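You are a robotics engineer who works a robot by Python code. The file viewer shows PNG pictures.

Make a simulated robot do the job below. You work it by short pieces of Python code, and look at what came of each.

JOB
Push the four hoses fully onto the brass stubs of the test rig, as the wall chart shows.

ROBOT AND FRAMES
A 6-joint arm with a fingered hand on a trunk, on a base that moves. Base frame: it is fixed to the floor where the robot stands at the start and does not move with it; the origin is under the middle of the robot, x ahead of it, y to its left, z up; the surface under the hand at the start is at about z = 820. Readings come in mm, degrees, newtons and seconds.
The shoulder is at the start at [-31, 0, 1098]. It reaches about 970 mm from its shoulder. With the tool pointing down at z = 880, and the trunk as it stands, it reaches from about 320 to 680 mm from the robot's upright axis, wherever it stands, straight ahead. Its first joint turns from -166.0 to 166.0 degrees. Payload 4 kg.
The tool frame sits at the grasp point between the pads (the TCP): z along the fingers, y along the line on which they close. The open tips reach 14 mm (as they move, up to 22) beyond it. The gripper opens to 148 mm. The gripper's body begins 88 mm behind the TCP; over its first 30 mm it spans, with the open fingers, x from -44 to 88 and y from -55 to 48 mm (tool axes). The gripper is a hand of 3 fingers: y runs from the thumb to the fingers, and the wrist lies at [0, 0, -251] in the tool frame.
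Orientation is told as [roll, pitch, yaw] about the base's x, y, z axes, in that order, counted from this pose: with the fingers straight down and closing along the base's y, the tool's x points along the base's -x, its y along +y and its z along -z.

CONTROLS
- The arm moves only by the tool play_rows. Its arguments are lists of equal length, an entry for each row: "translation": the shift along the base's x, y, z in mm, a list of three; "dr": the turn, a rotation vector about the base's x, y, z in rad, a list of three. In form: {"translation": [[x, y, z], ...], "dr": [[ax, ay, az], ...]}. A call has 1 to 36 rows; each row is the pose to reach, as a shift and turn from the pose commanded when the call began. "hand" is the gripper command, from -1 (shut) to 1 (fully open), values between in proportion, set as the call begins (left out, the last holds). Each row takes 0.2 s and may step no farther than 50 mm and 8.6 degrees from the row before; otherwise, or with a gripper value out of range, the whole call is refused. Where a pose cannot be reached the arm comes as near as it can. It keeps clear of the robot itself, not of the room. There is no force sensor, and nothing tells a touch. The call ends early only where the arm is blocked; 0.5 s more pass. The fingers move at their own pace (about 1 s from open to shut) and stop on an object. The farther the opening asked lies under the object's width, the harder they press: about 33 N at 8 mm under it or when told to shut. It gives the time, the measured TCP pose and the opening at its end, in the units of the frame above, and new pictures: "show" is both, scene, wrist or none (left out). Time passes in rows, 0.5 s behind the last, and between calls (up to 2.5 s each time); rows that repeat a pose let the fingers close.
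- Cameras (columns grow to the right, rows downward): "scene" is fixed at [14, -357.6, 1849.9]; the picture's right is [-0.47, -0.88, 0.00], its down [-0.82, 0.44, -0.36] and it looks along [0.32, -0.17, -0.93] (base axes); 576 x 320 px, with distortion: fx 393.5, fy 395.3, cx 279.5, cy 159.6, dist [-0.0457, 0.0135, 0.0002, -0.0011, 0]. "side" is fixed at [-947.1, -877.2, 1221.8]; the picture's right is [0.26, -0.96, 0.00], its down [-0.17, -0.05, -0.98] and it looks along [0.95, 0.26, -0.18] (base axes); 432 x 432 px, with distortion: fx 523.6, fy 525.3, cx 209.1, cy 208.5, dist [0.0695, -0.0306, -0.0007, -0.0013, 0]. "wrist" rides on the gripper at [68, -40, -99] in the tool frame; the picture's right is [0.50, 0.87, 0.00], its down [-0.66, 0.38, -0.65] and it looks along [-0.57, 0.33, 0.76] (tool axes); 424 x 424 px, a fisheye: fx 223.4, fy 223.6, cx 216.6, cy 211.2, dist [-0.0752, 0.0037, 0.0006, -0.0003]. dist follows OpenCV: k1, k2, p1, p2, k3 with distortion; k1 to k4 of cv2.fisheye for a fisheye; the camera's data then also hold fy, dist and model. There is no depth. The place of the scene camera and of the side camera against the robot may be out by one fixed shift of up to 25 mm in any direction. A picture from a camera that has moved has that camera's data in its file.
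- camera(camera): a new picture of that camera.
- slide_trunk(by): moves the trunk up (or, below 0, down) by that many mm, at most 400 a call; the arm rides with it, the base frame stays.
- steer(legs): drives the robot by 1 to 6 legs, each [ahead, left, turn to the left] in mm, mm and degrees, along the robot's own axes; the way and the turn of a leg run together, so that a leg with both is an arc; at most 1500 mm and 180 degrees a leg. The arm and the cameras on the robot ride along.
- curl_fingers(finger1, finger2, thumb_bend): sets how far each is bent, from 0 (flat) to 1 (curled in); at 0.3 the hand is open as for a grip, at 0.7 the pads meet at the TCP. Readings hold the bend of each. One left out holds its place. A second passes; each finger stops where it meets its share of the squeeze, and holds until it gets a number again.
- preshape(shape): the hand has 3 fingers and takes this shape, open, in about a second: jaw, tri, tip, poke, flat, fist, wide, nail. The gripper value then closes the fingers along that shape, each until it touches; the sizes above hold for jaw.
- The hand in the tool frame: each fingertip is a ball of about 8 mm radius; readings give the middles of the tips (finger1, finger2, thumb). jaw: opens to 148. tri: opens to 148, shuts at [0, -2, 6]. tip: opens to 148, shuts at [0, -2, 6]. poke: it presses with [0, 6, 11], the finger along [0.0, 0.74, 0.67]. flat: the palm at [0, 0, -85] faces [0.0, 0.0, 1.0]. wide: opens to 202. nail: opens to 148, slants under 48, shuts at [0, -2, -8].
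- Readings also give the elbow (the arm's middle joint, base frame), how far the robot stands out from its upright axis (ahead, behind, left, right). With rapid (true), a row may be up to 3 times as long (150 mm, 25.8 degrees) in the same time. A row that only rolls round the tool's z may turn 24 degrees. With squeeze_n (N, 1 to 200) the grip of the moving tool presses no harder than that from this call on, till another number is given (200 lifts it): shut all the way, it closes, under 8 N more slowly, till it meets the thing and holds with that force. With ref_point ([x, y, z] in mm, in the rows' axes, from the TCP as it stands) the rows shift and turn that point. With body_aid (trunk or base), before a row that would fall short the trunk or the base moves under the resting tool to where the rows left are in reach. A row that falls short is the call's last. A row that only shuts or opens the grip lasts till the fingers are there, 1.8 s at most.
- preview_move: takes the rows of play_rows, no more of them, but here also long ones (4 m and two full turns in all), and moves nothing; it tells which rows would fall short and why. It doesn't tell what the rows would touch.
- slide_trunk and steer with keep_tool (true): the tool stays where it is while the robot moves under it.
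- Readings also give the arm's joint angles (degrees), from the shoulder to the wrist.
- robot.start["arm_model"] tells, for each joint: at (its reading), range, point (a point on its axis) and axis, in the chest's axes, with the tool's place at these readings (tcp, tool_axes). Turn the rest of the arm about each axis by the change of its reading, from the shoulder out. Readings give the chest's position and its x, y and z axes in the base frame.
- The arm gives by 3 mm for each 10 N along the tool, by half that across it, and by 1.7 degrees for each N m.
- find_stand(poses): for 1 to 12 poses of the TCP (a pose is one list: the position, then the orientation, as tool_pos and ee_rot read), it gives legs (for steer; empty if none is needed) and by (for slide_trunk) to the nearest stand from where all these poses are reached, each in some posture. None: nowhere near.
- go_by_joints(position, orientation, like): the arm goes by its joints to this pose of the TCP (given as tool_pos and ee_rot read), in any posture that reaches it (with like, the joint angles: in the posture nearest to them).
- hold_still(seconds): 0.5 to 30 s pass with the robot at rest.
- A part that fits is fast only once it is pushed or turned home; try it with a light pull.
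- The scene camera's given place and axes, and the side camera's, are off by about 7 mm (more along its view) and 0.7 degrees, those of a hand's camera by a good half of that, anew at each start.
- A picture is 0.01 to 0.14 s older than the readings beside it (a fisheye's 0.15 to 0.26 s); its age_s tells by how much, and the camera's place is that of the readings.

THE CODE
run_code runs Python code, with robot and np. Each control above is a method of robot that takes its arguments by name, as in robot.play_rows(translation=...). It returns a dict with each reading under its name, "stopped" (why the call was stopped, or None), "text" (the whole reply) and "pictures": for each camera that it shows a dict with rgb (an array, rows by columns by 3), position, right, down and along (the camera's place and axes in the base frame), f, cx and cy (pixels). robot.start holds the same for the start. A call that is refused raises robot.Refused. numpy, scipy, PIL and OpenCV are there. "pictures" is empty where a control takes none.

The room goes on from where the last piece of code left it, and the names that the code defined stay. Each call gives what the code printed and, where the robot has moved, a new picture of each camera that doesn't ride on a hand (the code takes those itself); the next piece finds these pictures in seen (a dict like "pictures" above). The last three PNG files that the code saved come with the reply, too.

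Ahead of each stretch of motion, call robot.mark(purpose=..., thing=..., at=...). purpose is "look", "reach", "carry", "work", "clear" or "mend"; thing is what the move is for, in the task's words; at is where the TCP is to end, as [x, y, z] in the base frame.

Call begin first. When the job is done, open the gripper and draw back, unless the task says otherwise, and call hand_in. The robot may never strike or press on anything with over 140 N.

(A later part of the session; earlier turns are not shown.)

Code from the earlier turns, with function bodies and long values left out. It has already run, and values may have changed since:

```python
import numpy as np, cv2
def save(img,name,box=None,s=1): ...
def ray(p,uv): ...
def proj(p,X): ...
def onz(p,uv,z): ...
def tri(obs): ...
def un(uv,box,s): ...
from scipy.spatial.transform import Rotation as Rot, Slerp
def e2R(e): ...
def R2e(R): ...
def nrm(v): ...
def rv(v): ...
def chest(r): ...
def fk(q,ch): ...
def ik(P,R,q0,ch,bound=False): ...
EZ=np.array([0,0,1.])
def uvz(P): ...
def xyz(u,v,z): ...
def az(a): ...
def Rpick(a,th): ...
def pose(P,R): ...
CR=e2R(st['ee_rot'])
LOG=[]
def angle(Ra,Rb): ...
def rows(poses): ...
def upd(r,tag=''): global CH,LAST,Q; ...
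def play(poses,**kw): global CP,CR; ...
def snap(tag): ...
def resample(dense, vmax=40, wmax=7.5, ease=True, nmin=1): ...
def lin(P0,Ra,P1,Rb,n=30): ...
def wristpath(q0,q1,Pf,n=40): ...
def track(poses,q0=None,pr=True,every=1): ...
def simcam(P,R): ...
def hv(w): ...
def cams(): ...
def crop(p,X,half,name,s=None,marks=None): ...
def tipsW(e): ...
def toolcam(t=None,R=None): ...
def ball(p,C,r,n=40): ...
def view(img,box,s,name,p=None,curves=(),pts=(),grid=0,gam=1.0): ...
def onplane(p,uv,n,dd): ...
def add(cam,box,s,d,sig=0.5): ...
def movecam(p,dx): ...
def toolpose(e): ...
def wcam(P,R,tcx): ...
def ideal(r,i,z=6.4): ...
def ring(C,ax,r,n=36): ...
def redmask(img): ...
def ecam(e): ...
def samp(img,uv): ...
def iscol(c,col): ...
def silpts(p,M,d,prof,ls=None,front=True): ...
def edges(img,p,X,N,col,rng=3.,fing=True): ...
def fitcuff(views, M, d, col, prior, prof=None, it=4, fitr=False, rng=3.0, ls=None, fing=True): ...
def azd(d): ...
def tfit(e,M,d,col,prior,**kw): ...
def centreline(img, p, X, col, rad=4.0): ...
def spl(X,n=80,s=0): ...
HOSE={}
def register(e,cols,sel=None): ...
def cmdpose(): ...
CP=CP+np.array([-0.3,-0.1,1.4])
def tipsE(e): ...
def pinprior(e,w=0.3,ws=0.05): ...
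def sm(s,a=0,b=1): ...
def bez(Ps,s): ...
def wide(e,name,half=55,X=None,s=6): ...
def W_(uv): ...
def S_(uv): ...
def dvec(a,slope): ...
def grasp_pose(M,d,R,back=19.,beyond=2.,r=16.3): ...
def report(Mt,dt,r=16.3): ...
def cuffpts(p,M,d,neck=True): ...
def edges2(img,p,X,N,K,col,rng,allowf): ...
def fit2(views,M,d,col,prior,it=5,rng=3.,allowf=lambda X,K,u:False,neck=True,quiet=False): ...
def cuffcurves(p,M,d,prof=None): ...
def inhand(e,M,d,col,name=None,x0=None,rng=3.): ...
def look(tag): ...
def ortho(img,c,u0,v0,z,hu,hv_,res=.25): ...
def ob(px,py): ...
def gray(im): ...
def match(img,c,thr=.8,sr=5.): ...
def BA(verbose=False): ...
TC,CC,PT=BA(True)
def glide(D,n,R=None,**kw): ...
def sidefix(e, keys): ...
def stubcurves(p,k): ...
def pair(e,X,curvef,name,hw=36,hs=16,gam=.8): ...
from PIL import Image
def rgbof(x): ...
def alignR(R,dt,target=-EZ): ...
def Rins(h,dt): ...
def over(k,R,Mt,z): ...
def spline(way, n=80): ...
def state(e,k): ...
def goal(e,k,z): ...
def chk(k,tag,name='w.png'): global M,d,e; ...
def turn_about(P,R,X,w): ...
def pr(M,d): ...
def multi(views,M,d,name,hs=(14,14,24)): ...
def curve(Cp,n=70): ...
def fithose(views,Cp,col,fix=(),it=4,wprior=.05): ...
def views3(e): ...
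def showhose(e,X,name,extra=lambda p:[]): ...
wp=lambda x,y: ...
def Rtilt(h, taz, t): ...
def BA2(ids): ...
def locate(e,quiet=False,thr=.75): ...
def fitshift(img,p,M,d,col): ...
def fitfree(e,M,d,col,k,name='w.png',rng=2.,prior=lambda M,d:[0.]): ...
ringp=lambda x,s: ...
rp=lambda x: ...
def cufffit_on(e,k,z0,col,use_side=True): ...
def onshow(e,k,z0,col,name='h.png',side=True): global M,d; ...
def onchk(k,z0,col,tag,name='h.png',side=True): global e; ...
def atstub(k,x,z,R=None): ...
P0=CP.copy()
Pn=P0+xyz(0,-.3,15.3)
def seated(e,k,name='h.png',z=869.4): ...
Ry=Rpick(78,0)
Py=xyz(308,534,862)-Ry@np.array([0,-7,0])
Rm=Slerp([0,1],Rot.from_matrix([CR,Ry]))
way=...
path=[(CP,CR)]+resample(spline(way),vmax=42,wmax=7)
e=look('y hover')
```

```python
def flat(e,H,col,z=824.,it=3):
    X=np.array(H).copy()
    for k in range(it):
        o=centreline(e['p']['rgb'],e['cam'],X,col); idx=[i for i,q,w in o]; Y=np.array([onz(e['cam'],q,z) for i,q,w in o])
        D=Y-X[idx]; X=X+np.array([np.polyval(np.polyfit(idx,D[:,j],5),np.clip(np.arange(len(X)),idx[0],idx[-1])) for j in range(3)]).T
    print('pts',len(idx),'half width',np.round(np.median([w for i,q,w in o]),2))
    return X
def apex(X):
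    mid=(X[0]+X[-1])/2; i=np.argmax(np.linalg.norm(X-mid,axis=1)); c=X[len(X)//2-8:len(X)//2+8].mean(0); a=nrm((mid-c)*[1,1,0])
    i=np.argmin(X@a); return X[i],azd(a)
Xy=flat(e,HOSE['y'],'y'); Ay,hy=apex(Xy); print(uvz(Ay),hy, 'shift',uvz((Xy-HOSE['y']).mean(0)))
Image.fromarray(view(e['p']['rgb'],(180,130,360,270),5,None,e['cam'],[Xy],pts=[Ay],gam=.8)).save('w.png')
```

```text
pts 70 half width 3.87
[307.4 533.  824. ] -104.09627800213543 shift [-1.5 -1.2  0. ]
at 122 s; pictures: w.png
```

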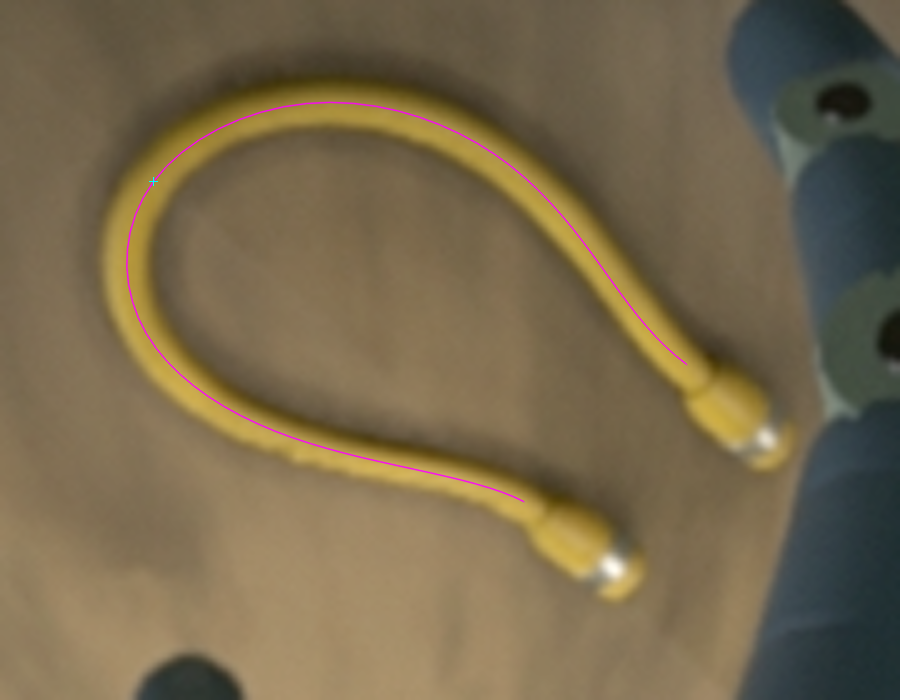

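```python
Ry=Rpick(16,0); Pp=Ay-az(256)*3+xyz(-.5,1.,0); Pp[2]=822
sl=Slerp([0,1],Rot.from_matrix([CR,Ry])); P0=CP.copy()
path=[]
for s,z in ((.08,861),(.215,859.5),(.35,857),(.485,854),(.62,850),(.755,845),(.89,839),(1,832),(1,825),(1,822),(1,822)):
    P=P0+(Pp-P0)*s; P[2]=z; path.append((P,sl(s).as_matrix()))
track(path,every=5)
r=play(path,hand=hv(30))
e=look('y down'); locate(e)
Image.fromarray(view(e['p']['rgb'],(130,110,320,280),5,None,e['cam'],[Xy],gam=.7)).save('w.png')
```

```text
0 tcp [303.7 538.5 861. ] z [  0.  -0. -10.] q [28.5 49.4  0.  66.   5.  56.9 76. ] e 0.0 wrist [ 303.7  538.5 1111.7] elb [ 155.7  266.  1268.9]
5 tcp [307.6 533.7 845. ] z [  0.  -0. -10.] q [ 27.9  50.4   0.   66.8   5.   55.  118.3] e 0.0 wrist [ 307.6  533.7 1095.7] elb [ 159.7  267.  1262.7]
10 tcp [309.  531.9 822. ] z [ -0.   0. -10.] q [ 27.5  52.4   0.   66.9   5.1  52.9 133.6] e 0.0 wrist [ 309.   531.9 1072.7] elb [ 163.5  271.2 1250.8]
t=124.5 stop=None pos=[ 539.9 -295.8  821.8] err=[ 0.6  0.1 -0.2] rot_err=[ 0.3  0.1 -0.1] q=[ 27.6  52.7   0.   66.1   5.4  53.6 133.5] w=29.5 bend=[0.68, 0.67, 0.55] tips=[[18.8, 10.6, -8.7], [-19.1, 11.1, -7.8], [-0.4, -22.6, -8.3]] chest=[-60.3, 0.1, 1103.2]
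snap 68 y down cam in tool [  68.6  -39.1 -100.3]
locate [] shift [0.0, 0.0, 0.0, 0.0, 0.0, 0.0] res None vs cmd [ 0.6 -0.5  0.5]
at 124 s; pictures: scene, side, w.png
```

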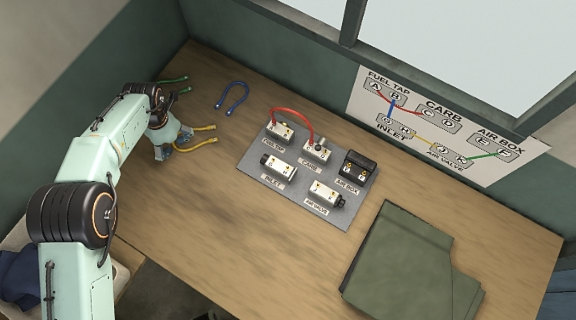

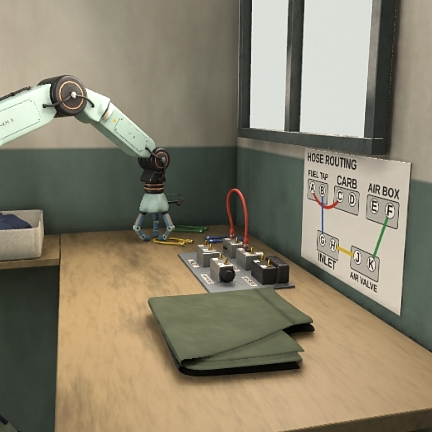

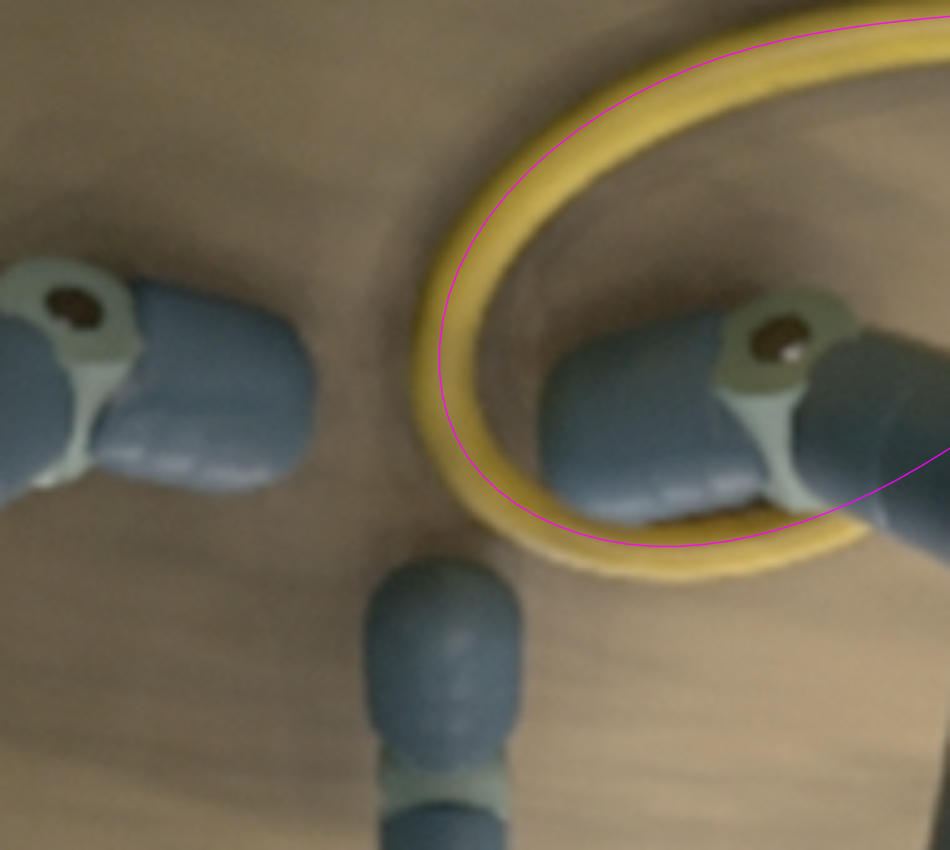

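```python
P1=CP.copy(); P1[2]=820.
r=play([(P1,CR)]*2)
r=play([(P1,CR)]*2,hand=-1,squeeze_n=5)
robot.mark(purpose='carry',thing='yellow hose to the edge of the cloth, to get at its end',at=[float(x) for x in xyz(-349,475,853)])
r=play([(P1+[0,0,z],CR) for z in (6,14,22,30)])
e=look('y lift'); locate(e)
Image.fromarray(e['p']['rgb']).resize((1060,1060),Image.LANCZOS).save('w.png')
wide(e,'s.png',half=35,X=xyz(280,560,840),s=9)
```

```text
t=125.0 stop=None pos=[ 540.1 -296.3  819.9] err=[ 0.8 -0.4 -0.1] rot_err=[0.3 0.1 0. ] q=[ 27.6  52.7   0.   66.5   5.4  53.3 133.5] w=29.6 bend=[0.67, 0.67, 0.55] tips=[[18.8, 10.6, -8.7], [-20.0, 12.4, -7.2], [-0.4, -22.6, -8.3]] chest=[-60.3, 0.1, 1103.1]
t=126.7 stop=None pos=[ 539.6 -295.8  821.5] err=[0.3 0.1 1.5] rot_err=[ 0.3 -0.  -0. ] q=[ 27.6  52.7   0.   66.4   5.4  53.3 133.5] w=0.0 bend=[0.72, 0.73, 0.64] tips=[[10.1, 5.2, -7.7], [-8.1, 5.0, -6.1], [-0.4, -8.2, -7.3]] chest=[-60.5, 0.3, 1103.2]
t=128.1 stop=None pos=[ 541.6 -297.4  850.9] err=[ 2.3 -1.5  0.9] rot_err=[ 0.3 -0.  -0. ] q=[ 27.8  50.2   0.   66.1   5.3  56.1 133.5] w=0.0 bend=[0.72, 0.73, 0.63] tips=[[10.1, 5.2, -7.7], [-8.1, 5.0, -6.1], [-0.4, -8.2, -7.3]] chest=[-60.4, 0.1, 1103.1]
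snap 69 y lift cam in tool [ 67.4 -39.  -99.3]
locate [] shift [0.0, 0.0, 0.0, 0.0, 0.0, 0.0] res None vs cmd [1.1 0.7 1. ]
S box (150, 103) s 9
D box (130, 201) s 9
at 128 s; pictures: scene, side, w.png, s.png
```

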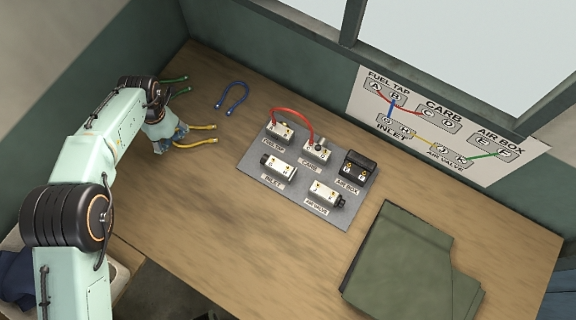

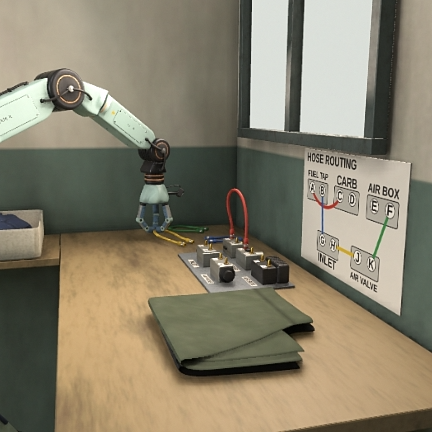

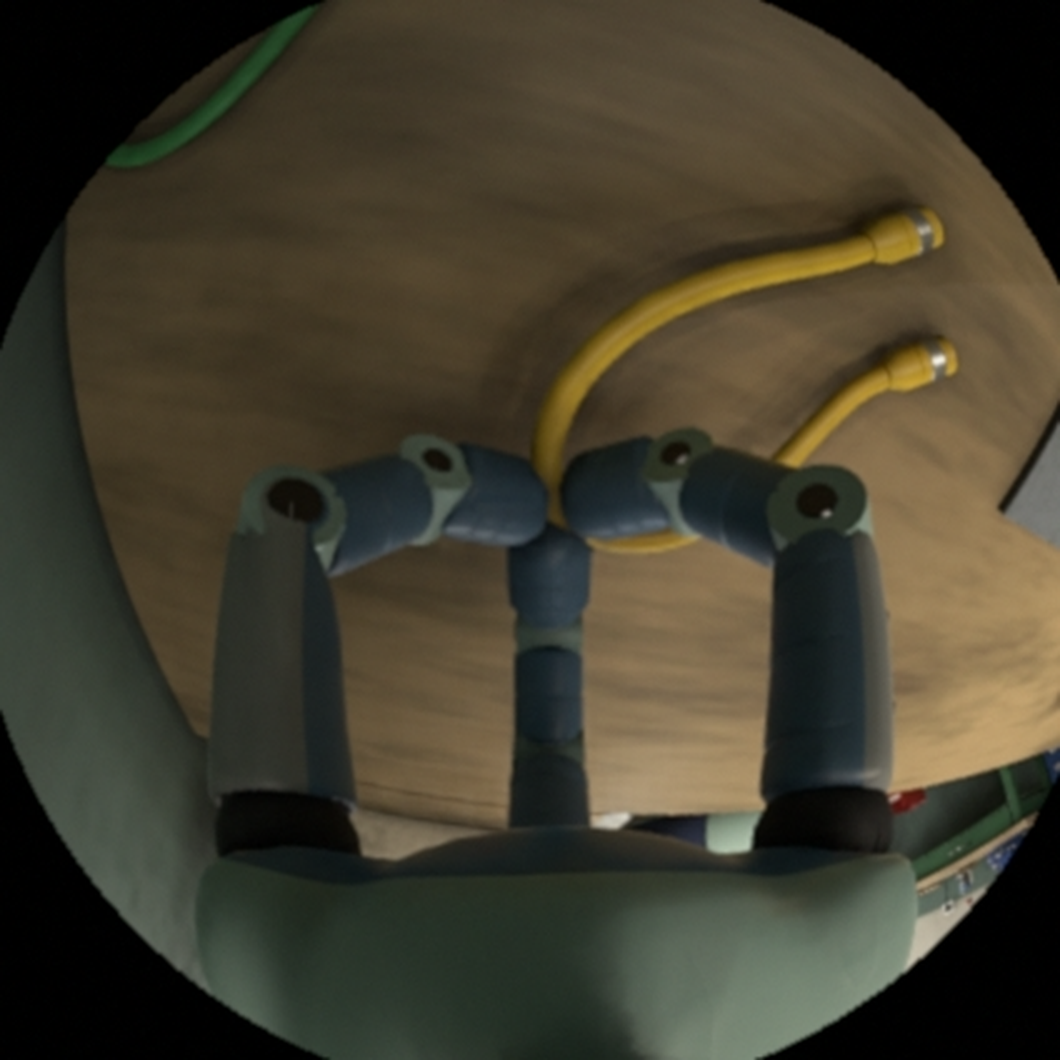

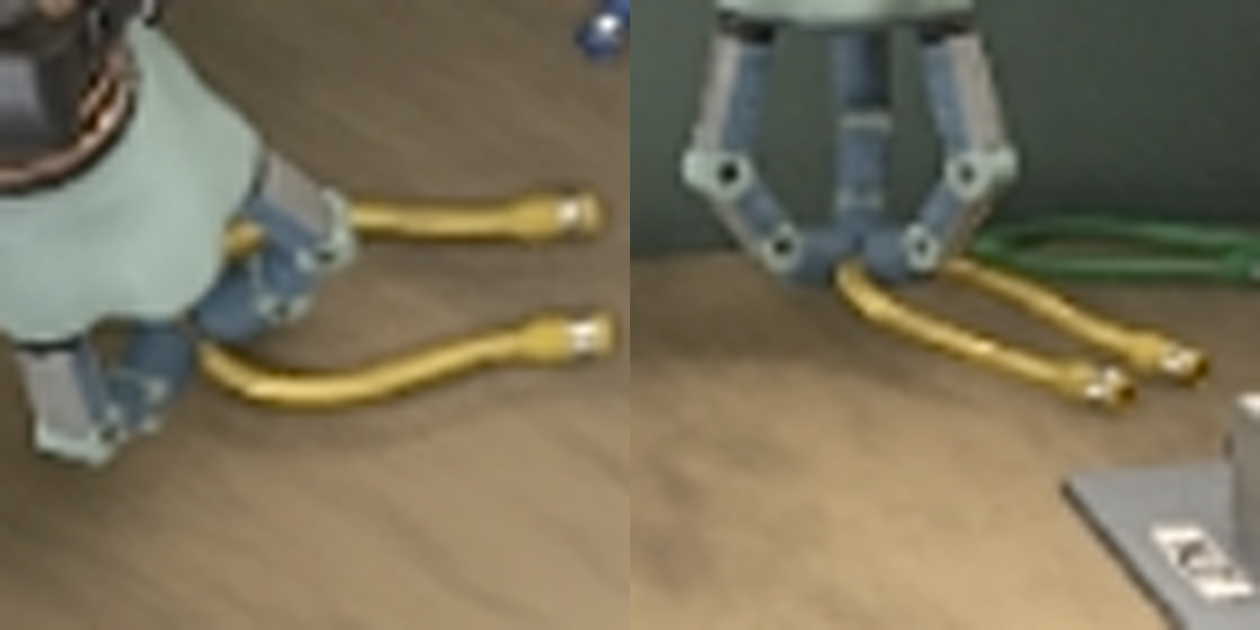

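```python
m1=onz(CC['S'],un((600,212),(150,103),9),826); m2=onz(CC['S'],un((614,330),(150,103),9),826)
print(uvz(m1),uvz(m2)); mid=(m1+m2)/2; a0=azd(mid-CP); L0=np.linalg.norm((mid-CP)[:2]); print(a0,L0)
def dragpath(pts,zs,a0,h0,L=95,aend=None,vmax=44,wmax=8):
    dense=spline([(xyz(u,v,z),CR) for (u,v),z in zip(pts,zs)],200); P=np.array([p for p,_ in dense])
    tail=P[0]+az(a0)*L; A=[]
    for p in P:
        t=nrm((tail-p)*[1,1,0]); tail=p+t*L; A.append(azd(t))
    A=np.degrees(np.unwrap(np.radians(A))); A=A-A[0]
    if aend is not None: A=A+(((aend-a0-A[-1]+180)%360)-180)*sm(np.linspace(0,1,len(A)),.3,.8)
    return resample([(p,Rpick(h0+a,0)) for p,a in zip(P,A)],vmax,wmax),A
u0,v0,z0=uvz(CP)
path,A=dragpath([(u0,v0),(312,497),(285,462),(225,446),(140,452),(30,468),(-130,475),(-260,475),(-345,475)],[z0,856,860,862,862,863,866,869,868],a0,16,aend=31)
print(len(path),A[-1]); track(path,every=3);
```

```text
[231.8 639.2 826. ] [205.3 608.2 826. ]
-103.47730278482804 128.8450153352618
28 134.47730278482805
0 tcp [311.1 523.1 851.6] z [  0.   0. -10.] q [ 27.2  48.6   0.   69.2   5.   54.4 131.5] e 0.0 wrist [ 311.1  523.1 1102.4] elb [ 160.8  260.  1272.9]
3 tcp [300.6 475.6 858.6] z [  0.   0. -10.] q [ 25.6  41.4   0.   82.9   5.1  47.9 111.4] e 0.0 wrist [ 300.6  475.6 1109.3] elb [ 156.4  233.5 1313. ]
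6 tcp [265.8 453.  861. ] z [  0.   0. -10.] q [27.4 36.6  0.  92.6  5.9 43.  85.7] e 0.0 wrist [ 265.8  453.  1111.7] elb [ 140.8  220.9 1338.4]
9 tcp [224.5 446.  862. ] z [  0.   0. -10.] q [30.8 33.7  0.  99.   7.1 39.9 58.1] e 0.0 wrist [ 224.6  446.  1112.7] elb [ 122.6  217.  1353.7]
12 tcp [177.1 447.4 862.1] z [  0.   0. -10.] q [ 35.7  32.    0.  103.4   8.5  37.6  29. ] e 0.0 wrist [ 177.1  447.4 1112.8] elb [ 102.   218.4 1363.4]
15 tcp [112.9 456.2 862.1] z [  0.   0. -10.] q [ 43.   31.3   0.  106.4  10.2  36.2  -3. ] e 0.0 wrist [ 112.9  456.2 1112.8] elb [  73.8  225.1 1369.5]
18 tcp [ -2.9 470.8 863.5] z [  0.   0. -10.] q [ 56.7  32.2   0.  107.5  12.6  36.  -36.1] e 0.0 wrist [  -2.9  470.8 1114.2] elb [  20.4  238.4 1371.8]
21 tcp [-129.6  475.   866. ] z [  0.   0. -10.] q [ 71.3  35.5   0.  104.4  13.7  38.1 -53.2] e 0.0 wrist [-129.6  475.  1116.7] elb [ -43.   248.4 1365.8]
24 tcp [-256.3  475.   869. ] z [  0.   0. -10.] q [ 84.4  41.6   0.   95.1  12.9  43.2 -64.4] e 0.0 wrist [-256.3  475.  1119.7] elb [-112.2  254.  1346.1]
27 tcp [-345.  475.  868.] z [  0.   0. -10.] q [ 92.2  48.2   0.   84.1  11.8  48.7 -70.6] e 0.0 wrist [-345.   475.  1118.7] elb [-163.8  256.1 1319. ]
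at 128 s; pictures: none, as the robot has not moved
```

```python
path,A=dragpath([(u0,v0),(312,497),(285,462),(225,446),(140,452),(30,468),(-130,475),(-260,475),(-354,475)],[z0,856,860,862,862,863,866,869,866],a0,16,aend=31)
r=play(path)
e=look('y over cloth'); locate(e)
Image.fromarray(e['p']['rgb']).resize((1060,1060),Image.LANCZOS).save('w.png')
wide(e,'s.png',half=40,X=xyz(-280,475,850),s=8)
```

```text
t=134.1 stop=None pos=[ -56.2 -589.4  865.4] err=[ 1.6  0.2 -0.6] rot_err=[ 0.1  0.  -0.1] q=[ 92.7  49.1   0.   82.9  11.5  49.1 -70.7] w=0.0 bend=[0.72, 0.73, 0.63] tips=[[10.1, 5.2, -7.7], [-8.1, 5.0, -6.1], [-0.4, -8.2, -7.3]] chest=[-60.3, 0.3, 1103.2]
snap 70 y over cloth cam in tool [ 67.8 -40.3 -98.4]
locate ['tF', 'l6'] shift [0.22, -0.26, 0.63, -0.01, -0.02, -0.0] res 0.26 vs cmd [ 1.  -0.6 -0.2]
S box (311, 234) s 8
D box (137, 255) s 8
at 134 s; pictures: scene, side, w.png, s.png
```

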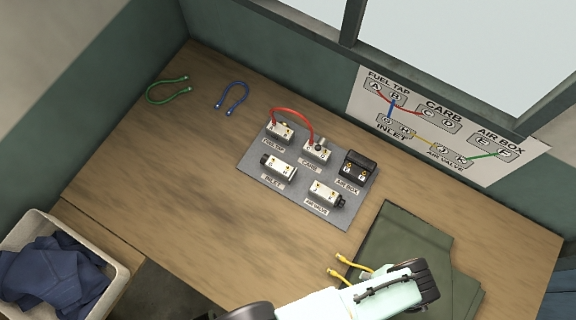

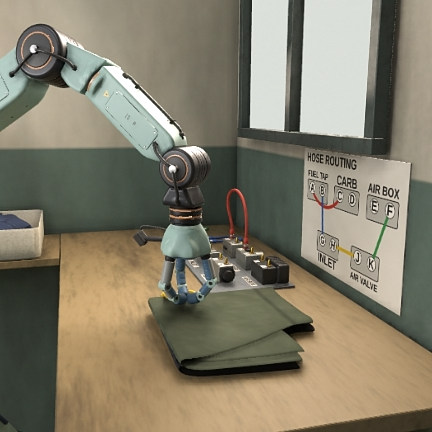

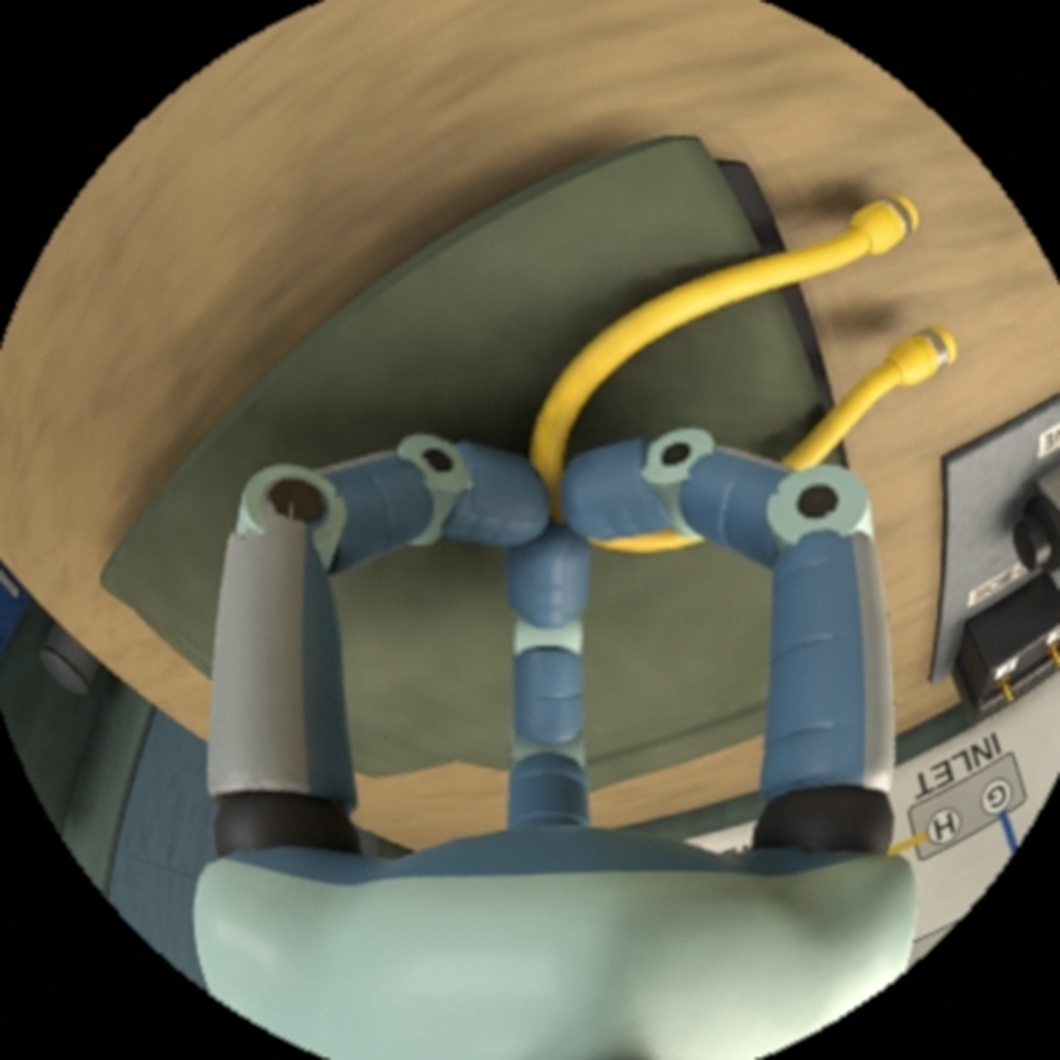

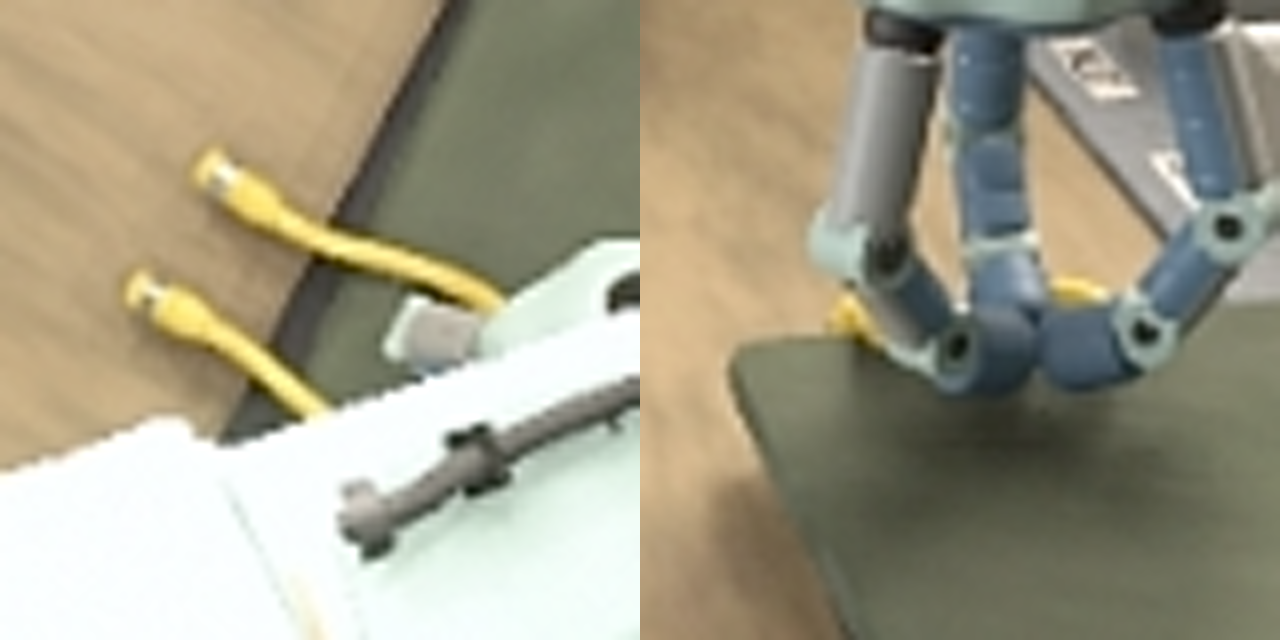

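```python
bx=(311,234)
for w_,s_ in (((908,210),(135,286)),((945,342),(205,165))):
    X,r_=tri([(e['cam'],wp(*w_)),(CC['S'],un(s_,bx,8))]); print(uvz(X),r_)
for w_ in ((700,145),(760,250),(830,420)): print('edge top',uvz(onz(e['cam'],wp(*w_),846)))
for w_ in ((745,165),(790,260),(835,400)): print('edge dark',uvz(onz(e['cam'],wp(*w_),828)))
ims=[]
for i in (22,23):
    x=LOG[i]; ims.append(view(x['S']['rgb'],(311,234,391,314),7,None,gam=.8) if 'S' in x else np.zeros((560,560,3),np.uint8))
Image.fromarray(np.hstack(ims+[view(e['S']['rgb'],(311,234,391,314),7,None,gam=.8)])).save('s.png')
```

```text
[-225.8  455.8  834.8] [array([0.2, 1.6]), array([-0.4,  0.3])]
[-226.4  498.5  839.8] [array([-0.3,  1.4]), array([-0.4,  0.2])]
edge top [-282.2  418.5  846. ]
edge top [-280.3  447.6  846. ]
edge top [-276.8  501.8  846. ]
edge dark [-268.9  430.   828. ]
edge dark [-268.  460.  828.]
edge dark [-267.9  509.6  828. ]
at 134 s; pictures: s.png
```

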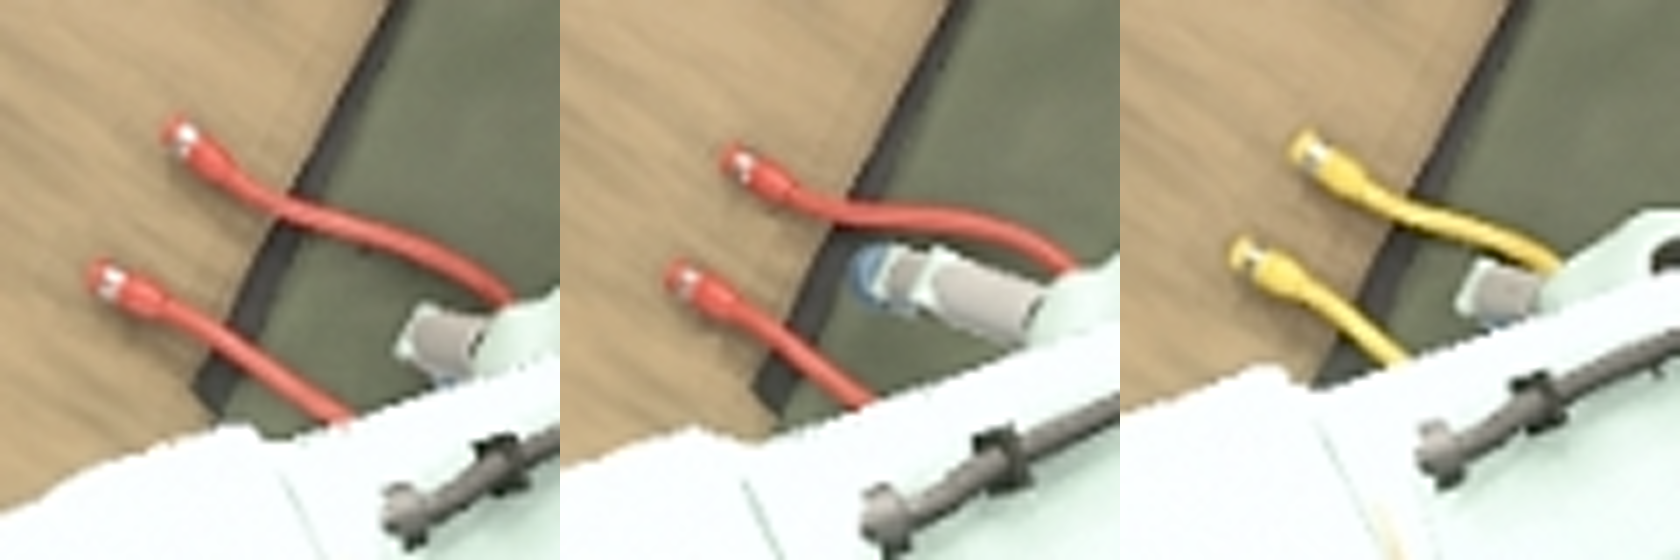

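```python
r=glide(xyz(1,0,15),2)
upd(robot.preshape(shape='tri'))
e=look('y ramp'); locate(e)
Image.fromarray(e['p']['rgb']).resize((1060,1060),Image.LANCZOS).save('w.png')
wide(e,'s.png',half=40,X=xyz(-280,475,850),s=8)
```

```text
t=135.2 stop=None pos=[ -56.2 -588.9  879.7] err=[ 0.7  0.2 -1.3] rot_err=[-0.   0.4 -0.2] q=[ 92.8  47.7   0.   82.9  11.1  50.4 -70.4] w=0.0 bend=[0.72, 0.73, 0.63] tips=[[10.1, 5.2, -7.7], [-8.1, 5.0, -6.1], [-0.4, -8.2, -7.3]] chest=[-60.2, 0.3, 1103.2]
t=136.1 stop=None pos=[ -56.2 -588.9  879.3] err=[ 0.7  0.2 -1.7] rot_err=[ 0.1  0.3 -0.2] q=[ 92.8  47.8   0.   82.8  11.1  50.4 -70.4] w=140.2 bend=[0.32, 0.33, 0.33] tips=[[67.3, 39.1, 7.2], [-65.9, 38.1, 8.2], [0.4, -79.3, 7.5]] chest=[-60.3, 0.1, 1103.2]
snap 71 y ramp cam in tool [ 66.8 -40.6 -98.9]
locate ['tF', 'l6'] shift [0.47, -0.2, 1.48, -0.02, -0.04, 0.0] res 0.22 vs cmd [ 0.3 -0.4 -0.3]
S box (311, 234) s 8
D box (137, 255) s 8
at 136 s; pictures: scene, side, w.png, s.png
```

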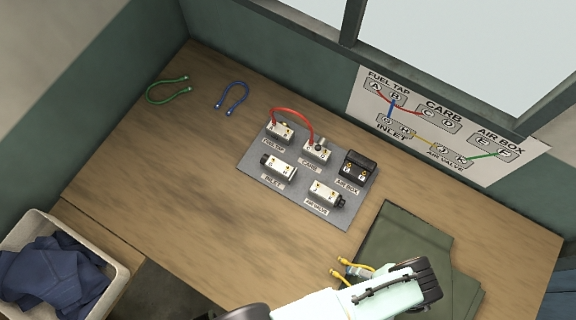

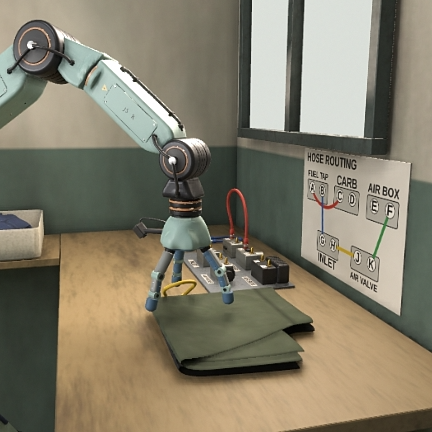

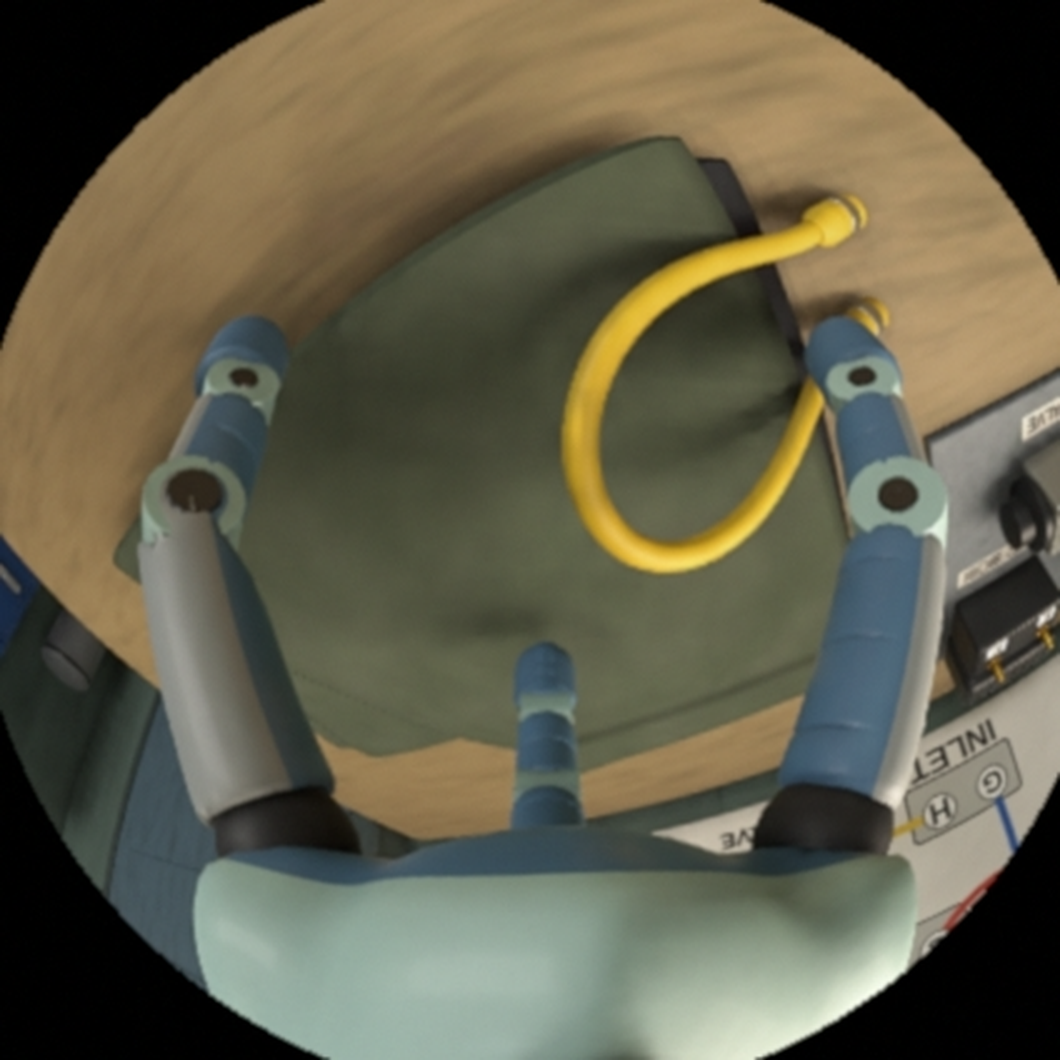

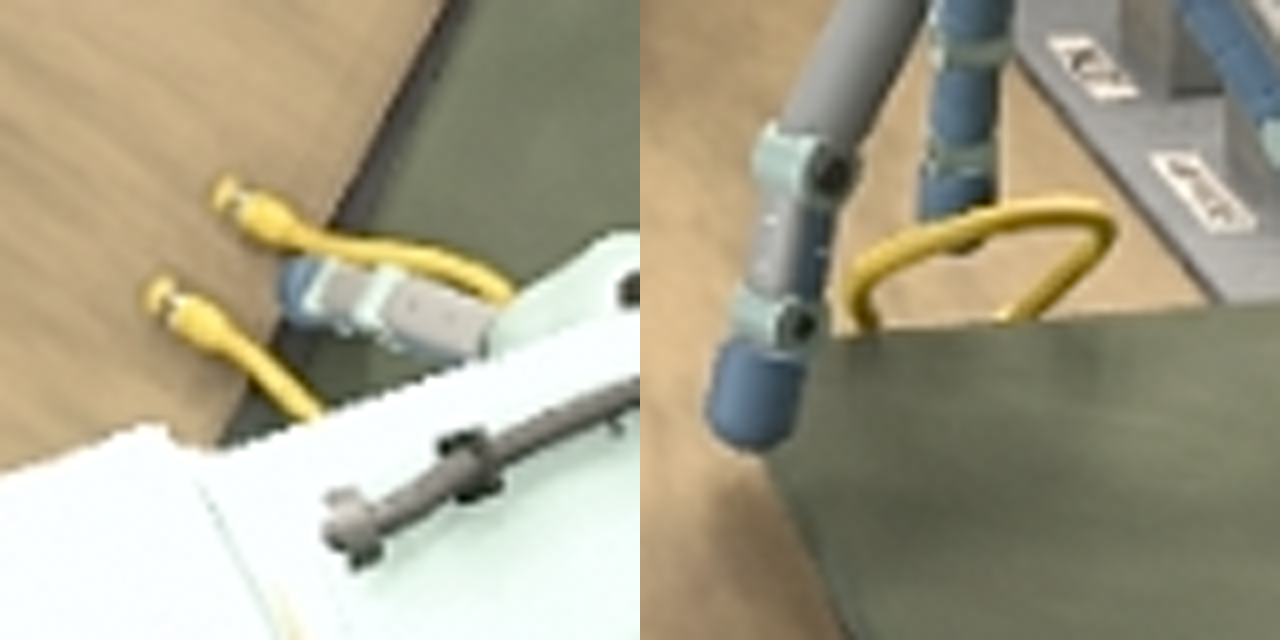

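```python
Mb=onz(CC['S'],un((222,190),bx,8),824.5); Nb=onz(CC['S'],un((293,235),bx,8),839.5); print(uvz(Mb),uvz(Nb),azd(Mb-Nb))
Mf=onz(CC['S'],un((153,293),bx,8),824.5); Nf=onz(CC['S'],un((218,338),bx,8),839.5); print(uvz(Mf),uvz(Nf),azd(Mf-Nf))
def rampfit(e,M,d,col,name='w.png',extra=[]):
    pr=lambda M,d:[(M[2]-6.2*np.sqrt(1-d[2]**2)-819.2)/1.]
    V=[(e['p']['rgb'],e['cam']),(e['S']['rgb'],CC['S'])]+extra
    M,d,E=fit2(V,M,d,col,pr,rng=2.5,neck=False)
    print('mouth',uvz(M),'az %.1f slope %.1f'%(azd(d),np.degrees(np.arcsin(-d[2]))))
    ims=[]
    for (img,p),h,Ev in zip(V[:2],(25,15),E):
        u=proj(p,M-12*d); box=(int(u[0])-h,int(u[1])-h,int(u[0])+h,int(u[1])+h); s=600//(2*h)
        a=view(img,box,s,None,p,cuffcurves(p,M,d),gam=.8)
        for j,q,n in Ev: cv2.circle(a,tuple(int(x) for x in np.round((q-box[:2]+.5)*s-.5)),2,(255,0,0),-1)
        ims.append(a)
    Image.fromarray(np.hstack(ims)).save(name)
    return M,d
Mf,df=rampfit(e,Mf,nrm(Mf-Nf),'y')
print(LOG[24]['tag'],uvz(LOG[24]['CP']),uvz(LOG[25]['CP']),uvz(LOG[26]['CP']))
```

```text
[-236.2  498.1  824.5] [-260.6  494.8  839.5] 23.455766868017285
[-232.6  459.3  824.5] [-255.3  455.9  839.5] 22.367366996277106
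fit2: [{'sil': 17, 'neck': 0, 'mouth': 1, 'b1': 1, 'b2': 15}, {'sil': 17, 'neck': 0, 'mouth': 0, 'b1': 0, 'b2': 11}] rms 0.35
mouth [-233.1  458.3  826.1] az 28.4 slope 22.7
pre r1 [-246.6  446.9  876.2] [-241.2  447.8  839. ] [-241.2  447.   837.4]
at 136 s; pictures: w.png
```

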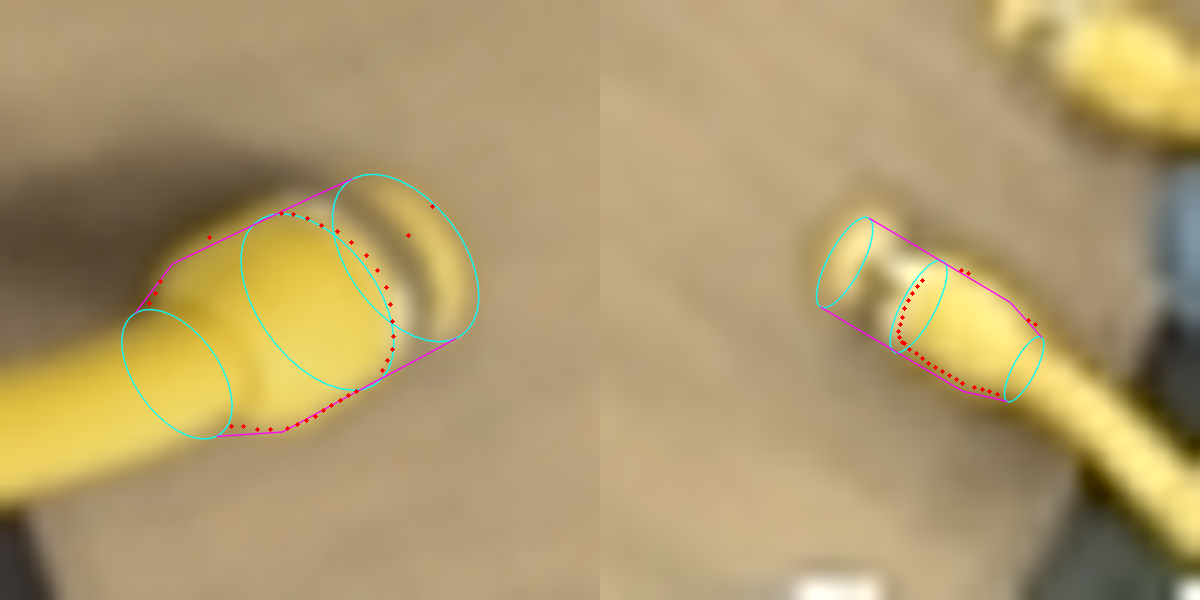

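```python
u=proj(e['cam'],Mf-12*df); box=(int(u[0])-25,int(u[1])-25,int(u[0])+25,int(u[1])+25)
im=e['p']['rgb'].astype(float); s_=im.sum(2)+1
F1=(im[...,1]-im[...,2])/s_; F2=(im[...,0]+im[...,1])/2-1.55*im[...,2]
y=int(u[1]); print(e['p']['rgb'][y,box[0]:box[2]:3].tolist()); x=int(u[0]); print(e['p']['rgb'][box[1]:box[3]:3,x].tolist())
u2=proj(CC['S'],Mf-12*df); print(e['S']['rgb'][int(u2[1])-8:int(u2[1])+8,int(u2[0])+2].tolist())
g=lambda F,a,b:np.dstack([np.clip((F-a)/(b-a)*255,0,255).astype(np.uint8)]*3)
Image.fromarray(np.hstack([view(e['p']['rgb'],box,10,None),view(g(F1,0,.4),box,10,None),view(g(F2,-40,140),box,10,None)])).save('w.png')
```

```text
[[96, 79, 57], [90, 73, 52], [88, 72, 50], [79, 62, 37], [101, 77, 22], [159, 126, 26], [205, 168, 48], [222, 184, 52], [230, 195, 62], [232, 199, 68], [229, 196, 70], [210, 189, 129], [179, 154, 84], [165, 138, 85], [169, 142, 104], [172, 144, 104], [169, 143, 102]]
[[160, 135, 95], [157, 133, 93], [155, 131, 93], [156, 132, 95], [133, 113, 81], [101, 84, 55], [175, 146, 63], [214, 175, 45], [229, 193, 59], [234, 203, 76], [236, 211, 90], [228, 198, 86], [159, 132, 83], [162, 136, 98], [170, 143, 103], [168, 141, 103], [163, 138, 100]]
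[[165, 138, 98], [165, 139, 98], [166, 141, 101], [159, 136, 97], [146, 123, 82], [144, 121, 63], [233, 209, 119], [254, 228, 113], [255, 227, 102], [246, 215, 91], [230, 198, 88], [184, 154, 70], [130, 104, 49], [123, 101, 64], [132, 112, 79], [135, 115, 82]]
at 136 s; pictures: w.png
```

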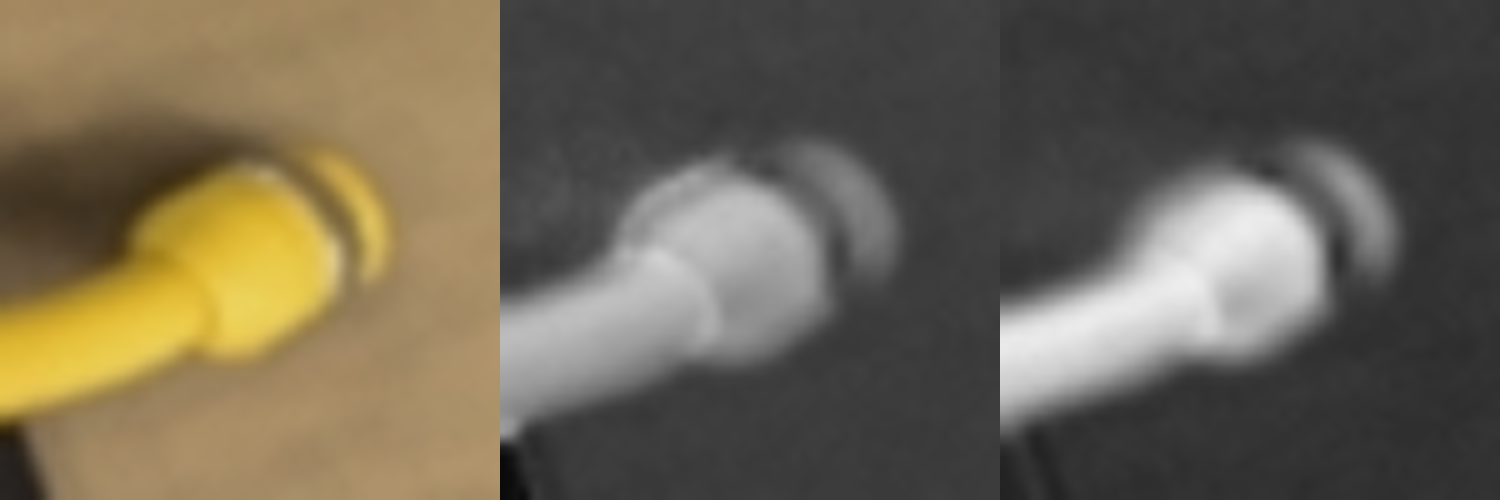

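```python
def iscol(c,col):
    r,g,b=c[...,0],c[...,1],c[...,2]; s=r+g+b+1e-6
    if col=='r': return (r-g)/s>0.2
    if col=='y': return ((g-b)/s>0.16)&(r>g*.95)&(r-g<.14*s)&(s>90)
    if col=='g': return ((g-r)/s>0.1)&((g-b)/s>0.09)
    if col=='b': return ((b-r)/s>0.18)&((b-g)/s>0.13)
    if col=='f': return ((b-r)/s>0.03)&((b-g)/s<0.13)&((b-g)/s>0.0)
def feat(pr,col):
    r,g,b=pr[...,0],pr[...,1],pr[...,2]; s=r+g+b+15
    return {'r':r-g,'y':(g-b)/s*300,'g':(g-r)/s*300,'b':(b-g)/s*300}[col]
def edges2(img,p,X,N,K,col,rng,allowf):
    u=proj(p,X); n=proj(p,X+N*.3)-u; n/=np.linalg.norm(n,axis=1,keepdims=True)
    t=np.arange(-rng-2,rng+2.01,.25); pr=samp(img,u[:,None]+n[:,None]*t[None,:,None]); out=[]
    F=feat(pr,col)
    for i in range(len(u)):
        f=F[i]; gr=f[:-6]-f[6:]; js=np.arange(5,len(gr)-5); sc=gr[js]*np.exp(-(t[js+3]/rng)**2/2); j=js[np.argmax(sc)]+3
        ci=pr[i,j-7:j-4].mean(0); co=pr[i,j+5:j+8].mean(0)
        if not iscol(ci,col) or iscol(co,col): continue
        if iscol(co,'f') and not allowf(X[i],K[i],u[i]): continue
        fi=f[j-7:j-4].mean(); fo=f[j+5:j+8].mean(); a=(f-fo)/(fi-fo+1e-9)
        ks=[k for k in range(j-5,j+5) if a[k]>=.5>a[k+1]]
        if not ks or fi-fo<8: continue
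        k=ks[0]; te=t[k]+.25*(a[k]-.5)/(a[k]-a[k+1]); out.append((i,u[i]+n[i]*te,n[i]))
    return out
Mf,df=rampfit(e,xyz(-233,459,824.5),dvec(24,33),'y')
Mb=xyz(-236,498,824.5); db=dvec(24,35)
Rg=Rpick(25,11); Pg=grasp_pose(Mb,db,Rg,back=19,beyond=3.2); Ppre=Pg-Rg[:,2]*36; print(uvz(Pg),uvz(Ppre))
sl=Slerp([0,1],Rot.from_matrix([CR,Rg]))
way=[(CP,CR),(CP+xyz(3,0,28),sl(.06).as_matrix()),(CP+xyz(40,10,48),sl(.4).as_matrix()),(Ppre+xyz(-8,0,38),sl(.85).as_matrix()),(Ppre+xyz(-3,0,14),Rg),(Ppre,Rg)]
path=resample(spline(way),vmax=24,wmax=8.3)+[(Ppre,Rg)]; print(len(path)); track(path,every=3);
```

```text
fit2: [{'sil': 26, 'neck': 0, 'mouth': 14, 'b1': 7, 'b2': 12}, {'sil': 31, 'neck': 0, 'mouth': 0, 'b1': 0, 'b2': 15}] rms 0.96
mouth [-234.9  456.9  828.9] az 28.3 slope 22.6
[-246.5  496.6  840.6] [-253.4  495.9  876. ]
20
0 tcp [-353.1  474.7  888.8] z [  0.  -0. -10.] q [ 93.2  47.1   0.   82.5  11.3  51.7 -68.8] e 0.0 wrist [-353.6  475.5 1139.5] elb [-164.9  250.3 1325.4]
3 tcp [-342.   477.2  919.2] z [  0.3  -0.3 -10. ] q [ 92.8  45.2   0.   80.3  11.   57.8 -48. ] e 0.0 wrist [-349.   484.5 1169.7] elb [-157.6  245.8 1334.8]
6 tcp [-319.5  483.4  928.2] z [  0.7  -0.5 -10. ] q [ 91.3  44.6   0.   79.3  12.2  61.2 -24. ] e 0.0 wrist [-336.5  495.  1178.1] elb [-150.   248.  1336.5]
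9 tcp [-293.9  489.4  928.3] z [ 1.1 -0.5 -9.9] q [89.8 44.1  0.  80.  14.6 62.3 -0.6] e 0.0 wrist [-321.7  501.1 1177.2] elb [-142.2  250.4 1337.8]
12 tcp [-271.3  494.1  921.8] z [ 1.5 -0.3 -9.9] q [88.6 43.7  0.  81.9 17.7 61.4 21.8] e 0.0 wrist [-309.   501.6 1169.5] elb [-136.   252.  1338.8]
15 tcp [-257.7  496.3  905.1] z [ 1.8  0.  -9.8] q [88.1 44.1  0.  84.5 21.2 58.2 42.6] e 0.0 wrist [-302.9  496.  1151.7] elb [-134.7  254.4 1336.8]
18 tcp [-253.4  495.9  876. ] z [ 1.9  0.2 -9.8] q [87.8 46.   0.  86.5 23.7 54.  51.7] e 0.0 wrist [-300.9  490.8 1122. ] elb [-138.3  261.6 1326.7]
19 tcp [-253.4  495.9  876. ] z [ 1.9  0.2 -9.8] q [87.8 46.   0.  86.5 23.7 54.  51.7] e 0.0 wrist [-300.9  490.8 1122. ] elb [-138.3  261.6 1326.7]
at 136 s; pictures: w.png
```

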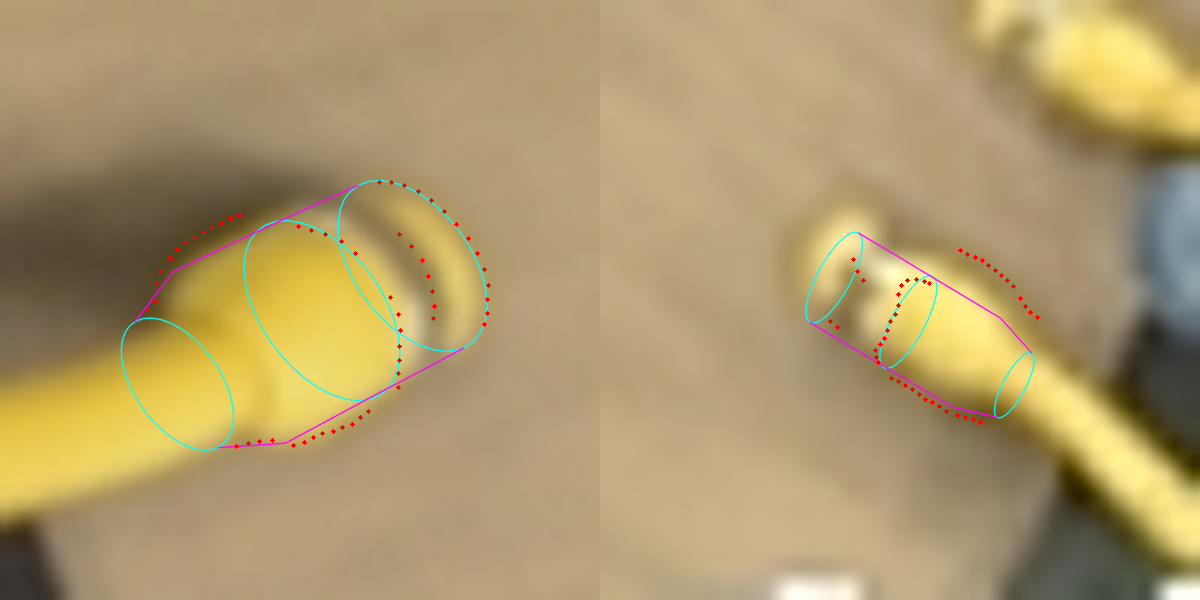

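```python
def feat(pr,col):
    r,g,b=pr[...,0],pr[...,1],pr[...,2]; s=r+g+b+15
    return {'r':r-g,'y':((r+g)/2-1.55*b)/np.sqrt(s/400),'g':(g-.9*r)/np.sqrt(s/200),'b':(b-.8*g)/np.sqrt(s/200)}[col]
robot.mark(purpose='reach',thing='end of the yellow hose',at=[float(x) for x in Pg])
r=play(path,hand=hv(28),squeeze_n=20)
e=look('y pre'); locate(e)
Image.fromarray(e['p']['rgb']).resize((1060,1060),Image.LANCZOS).save('h.png')
Mb,db=rampfit(e,Mb,db,'y')
```

```text
t=140.4 stop=None pos=[  39.8 -555.1  875.3] err=[ 0.6  0.4 -0.7] rot_err=[-0.  -0.1  0.2] q=[87.7 45.9  0.  86.5 23.7 54.  51.6] w=29.2 bend=[0.63, 0.63, 0.62] tips=[[18.7, 10.9, 6.1], [-19.2, 11.6, 4.7], [-0.4, -22.5, 6.4]] chest=[-60.2, 0.1, 1103.2]
snap 72 y pre cam in tool [  68.9  -38.8 -100.3]
locate [] shift [0.0, 0.0, 0.0, 0.0, 0.0, 0.0] res None vs cmd [ 0.2 -0.7  0.2]
fit2: [{'sil': 30, 'neck': 0, 'mouth': 15, 'b1': 11, 'b2': 14}, {'sil': 0, 'neck': 0, 'mouth': 0, 'b1': 0, 'b2': 0}] rms 0.17
mouth [-236.9  495.7  824. ] az 27.2 slope 31.6
at 140 s; pictures: scene, side, h.png, w.png
```

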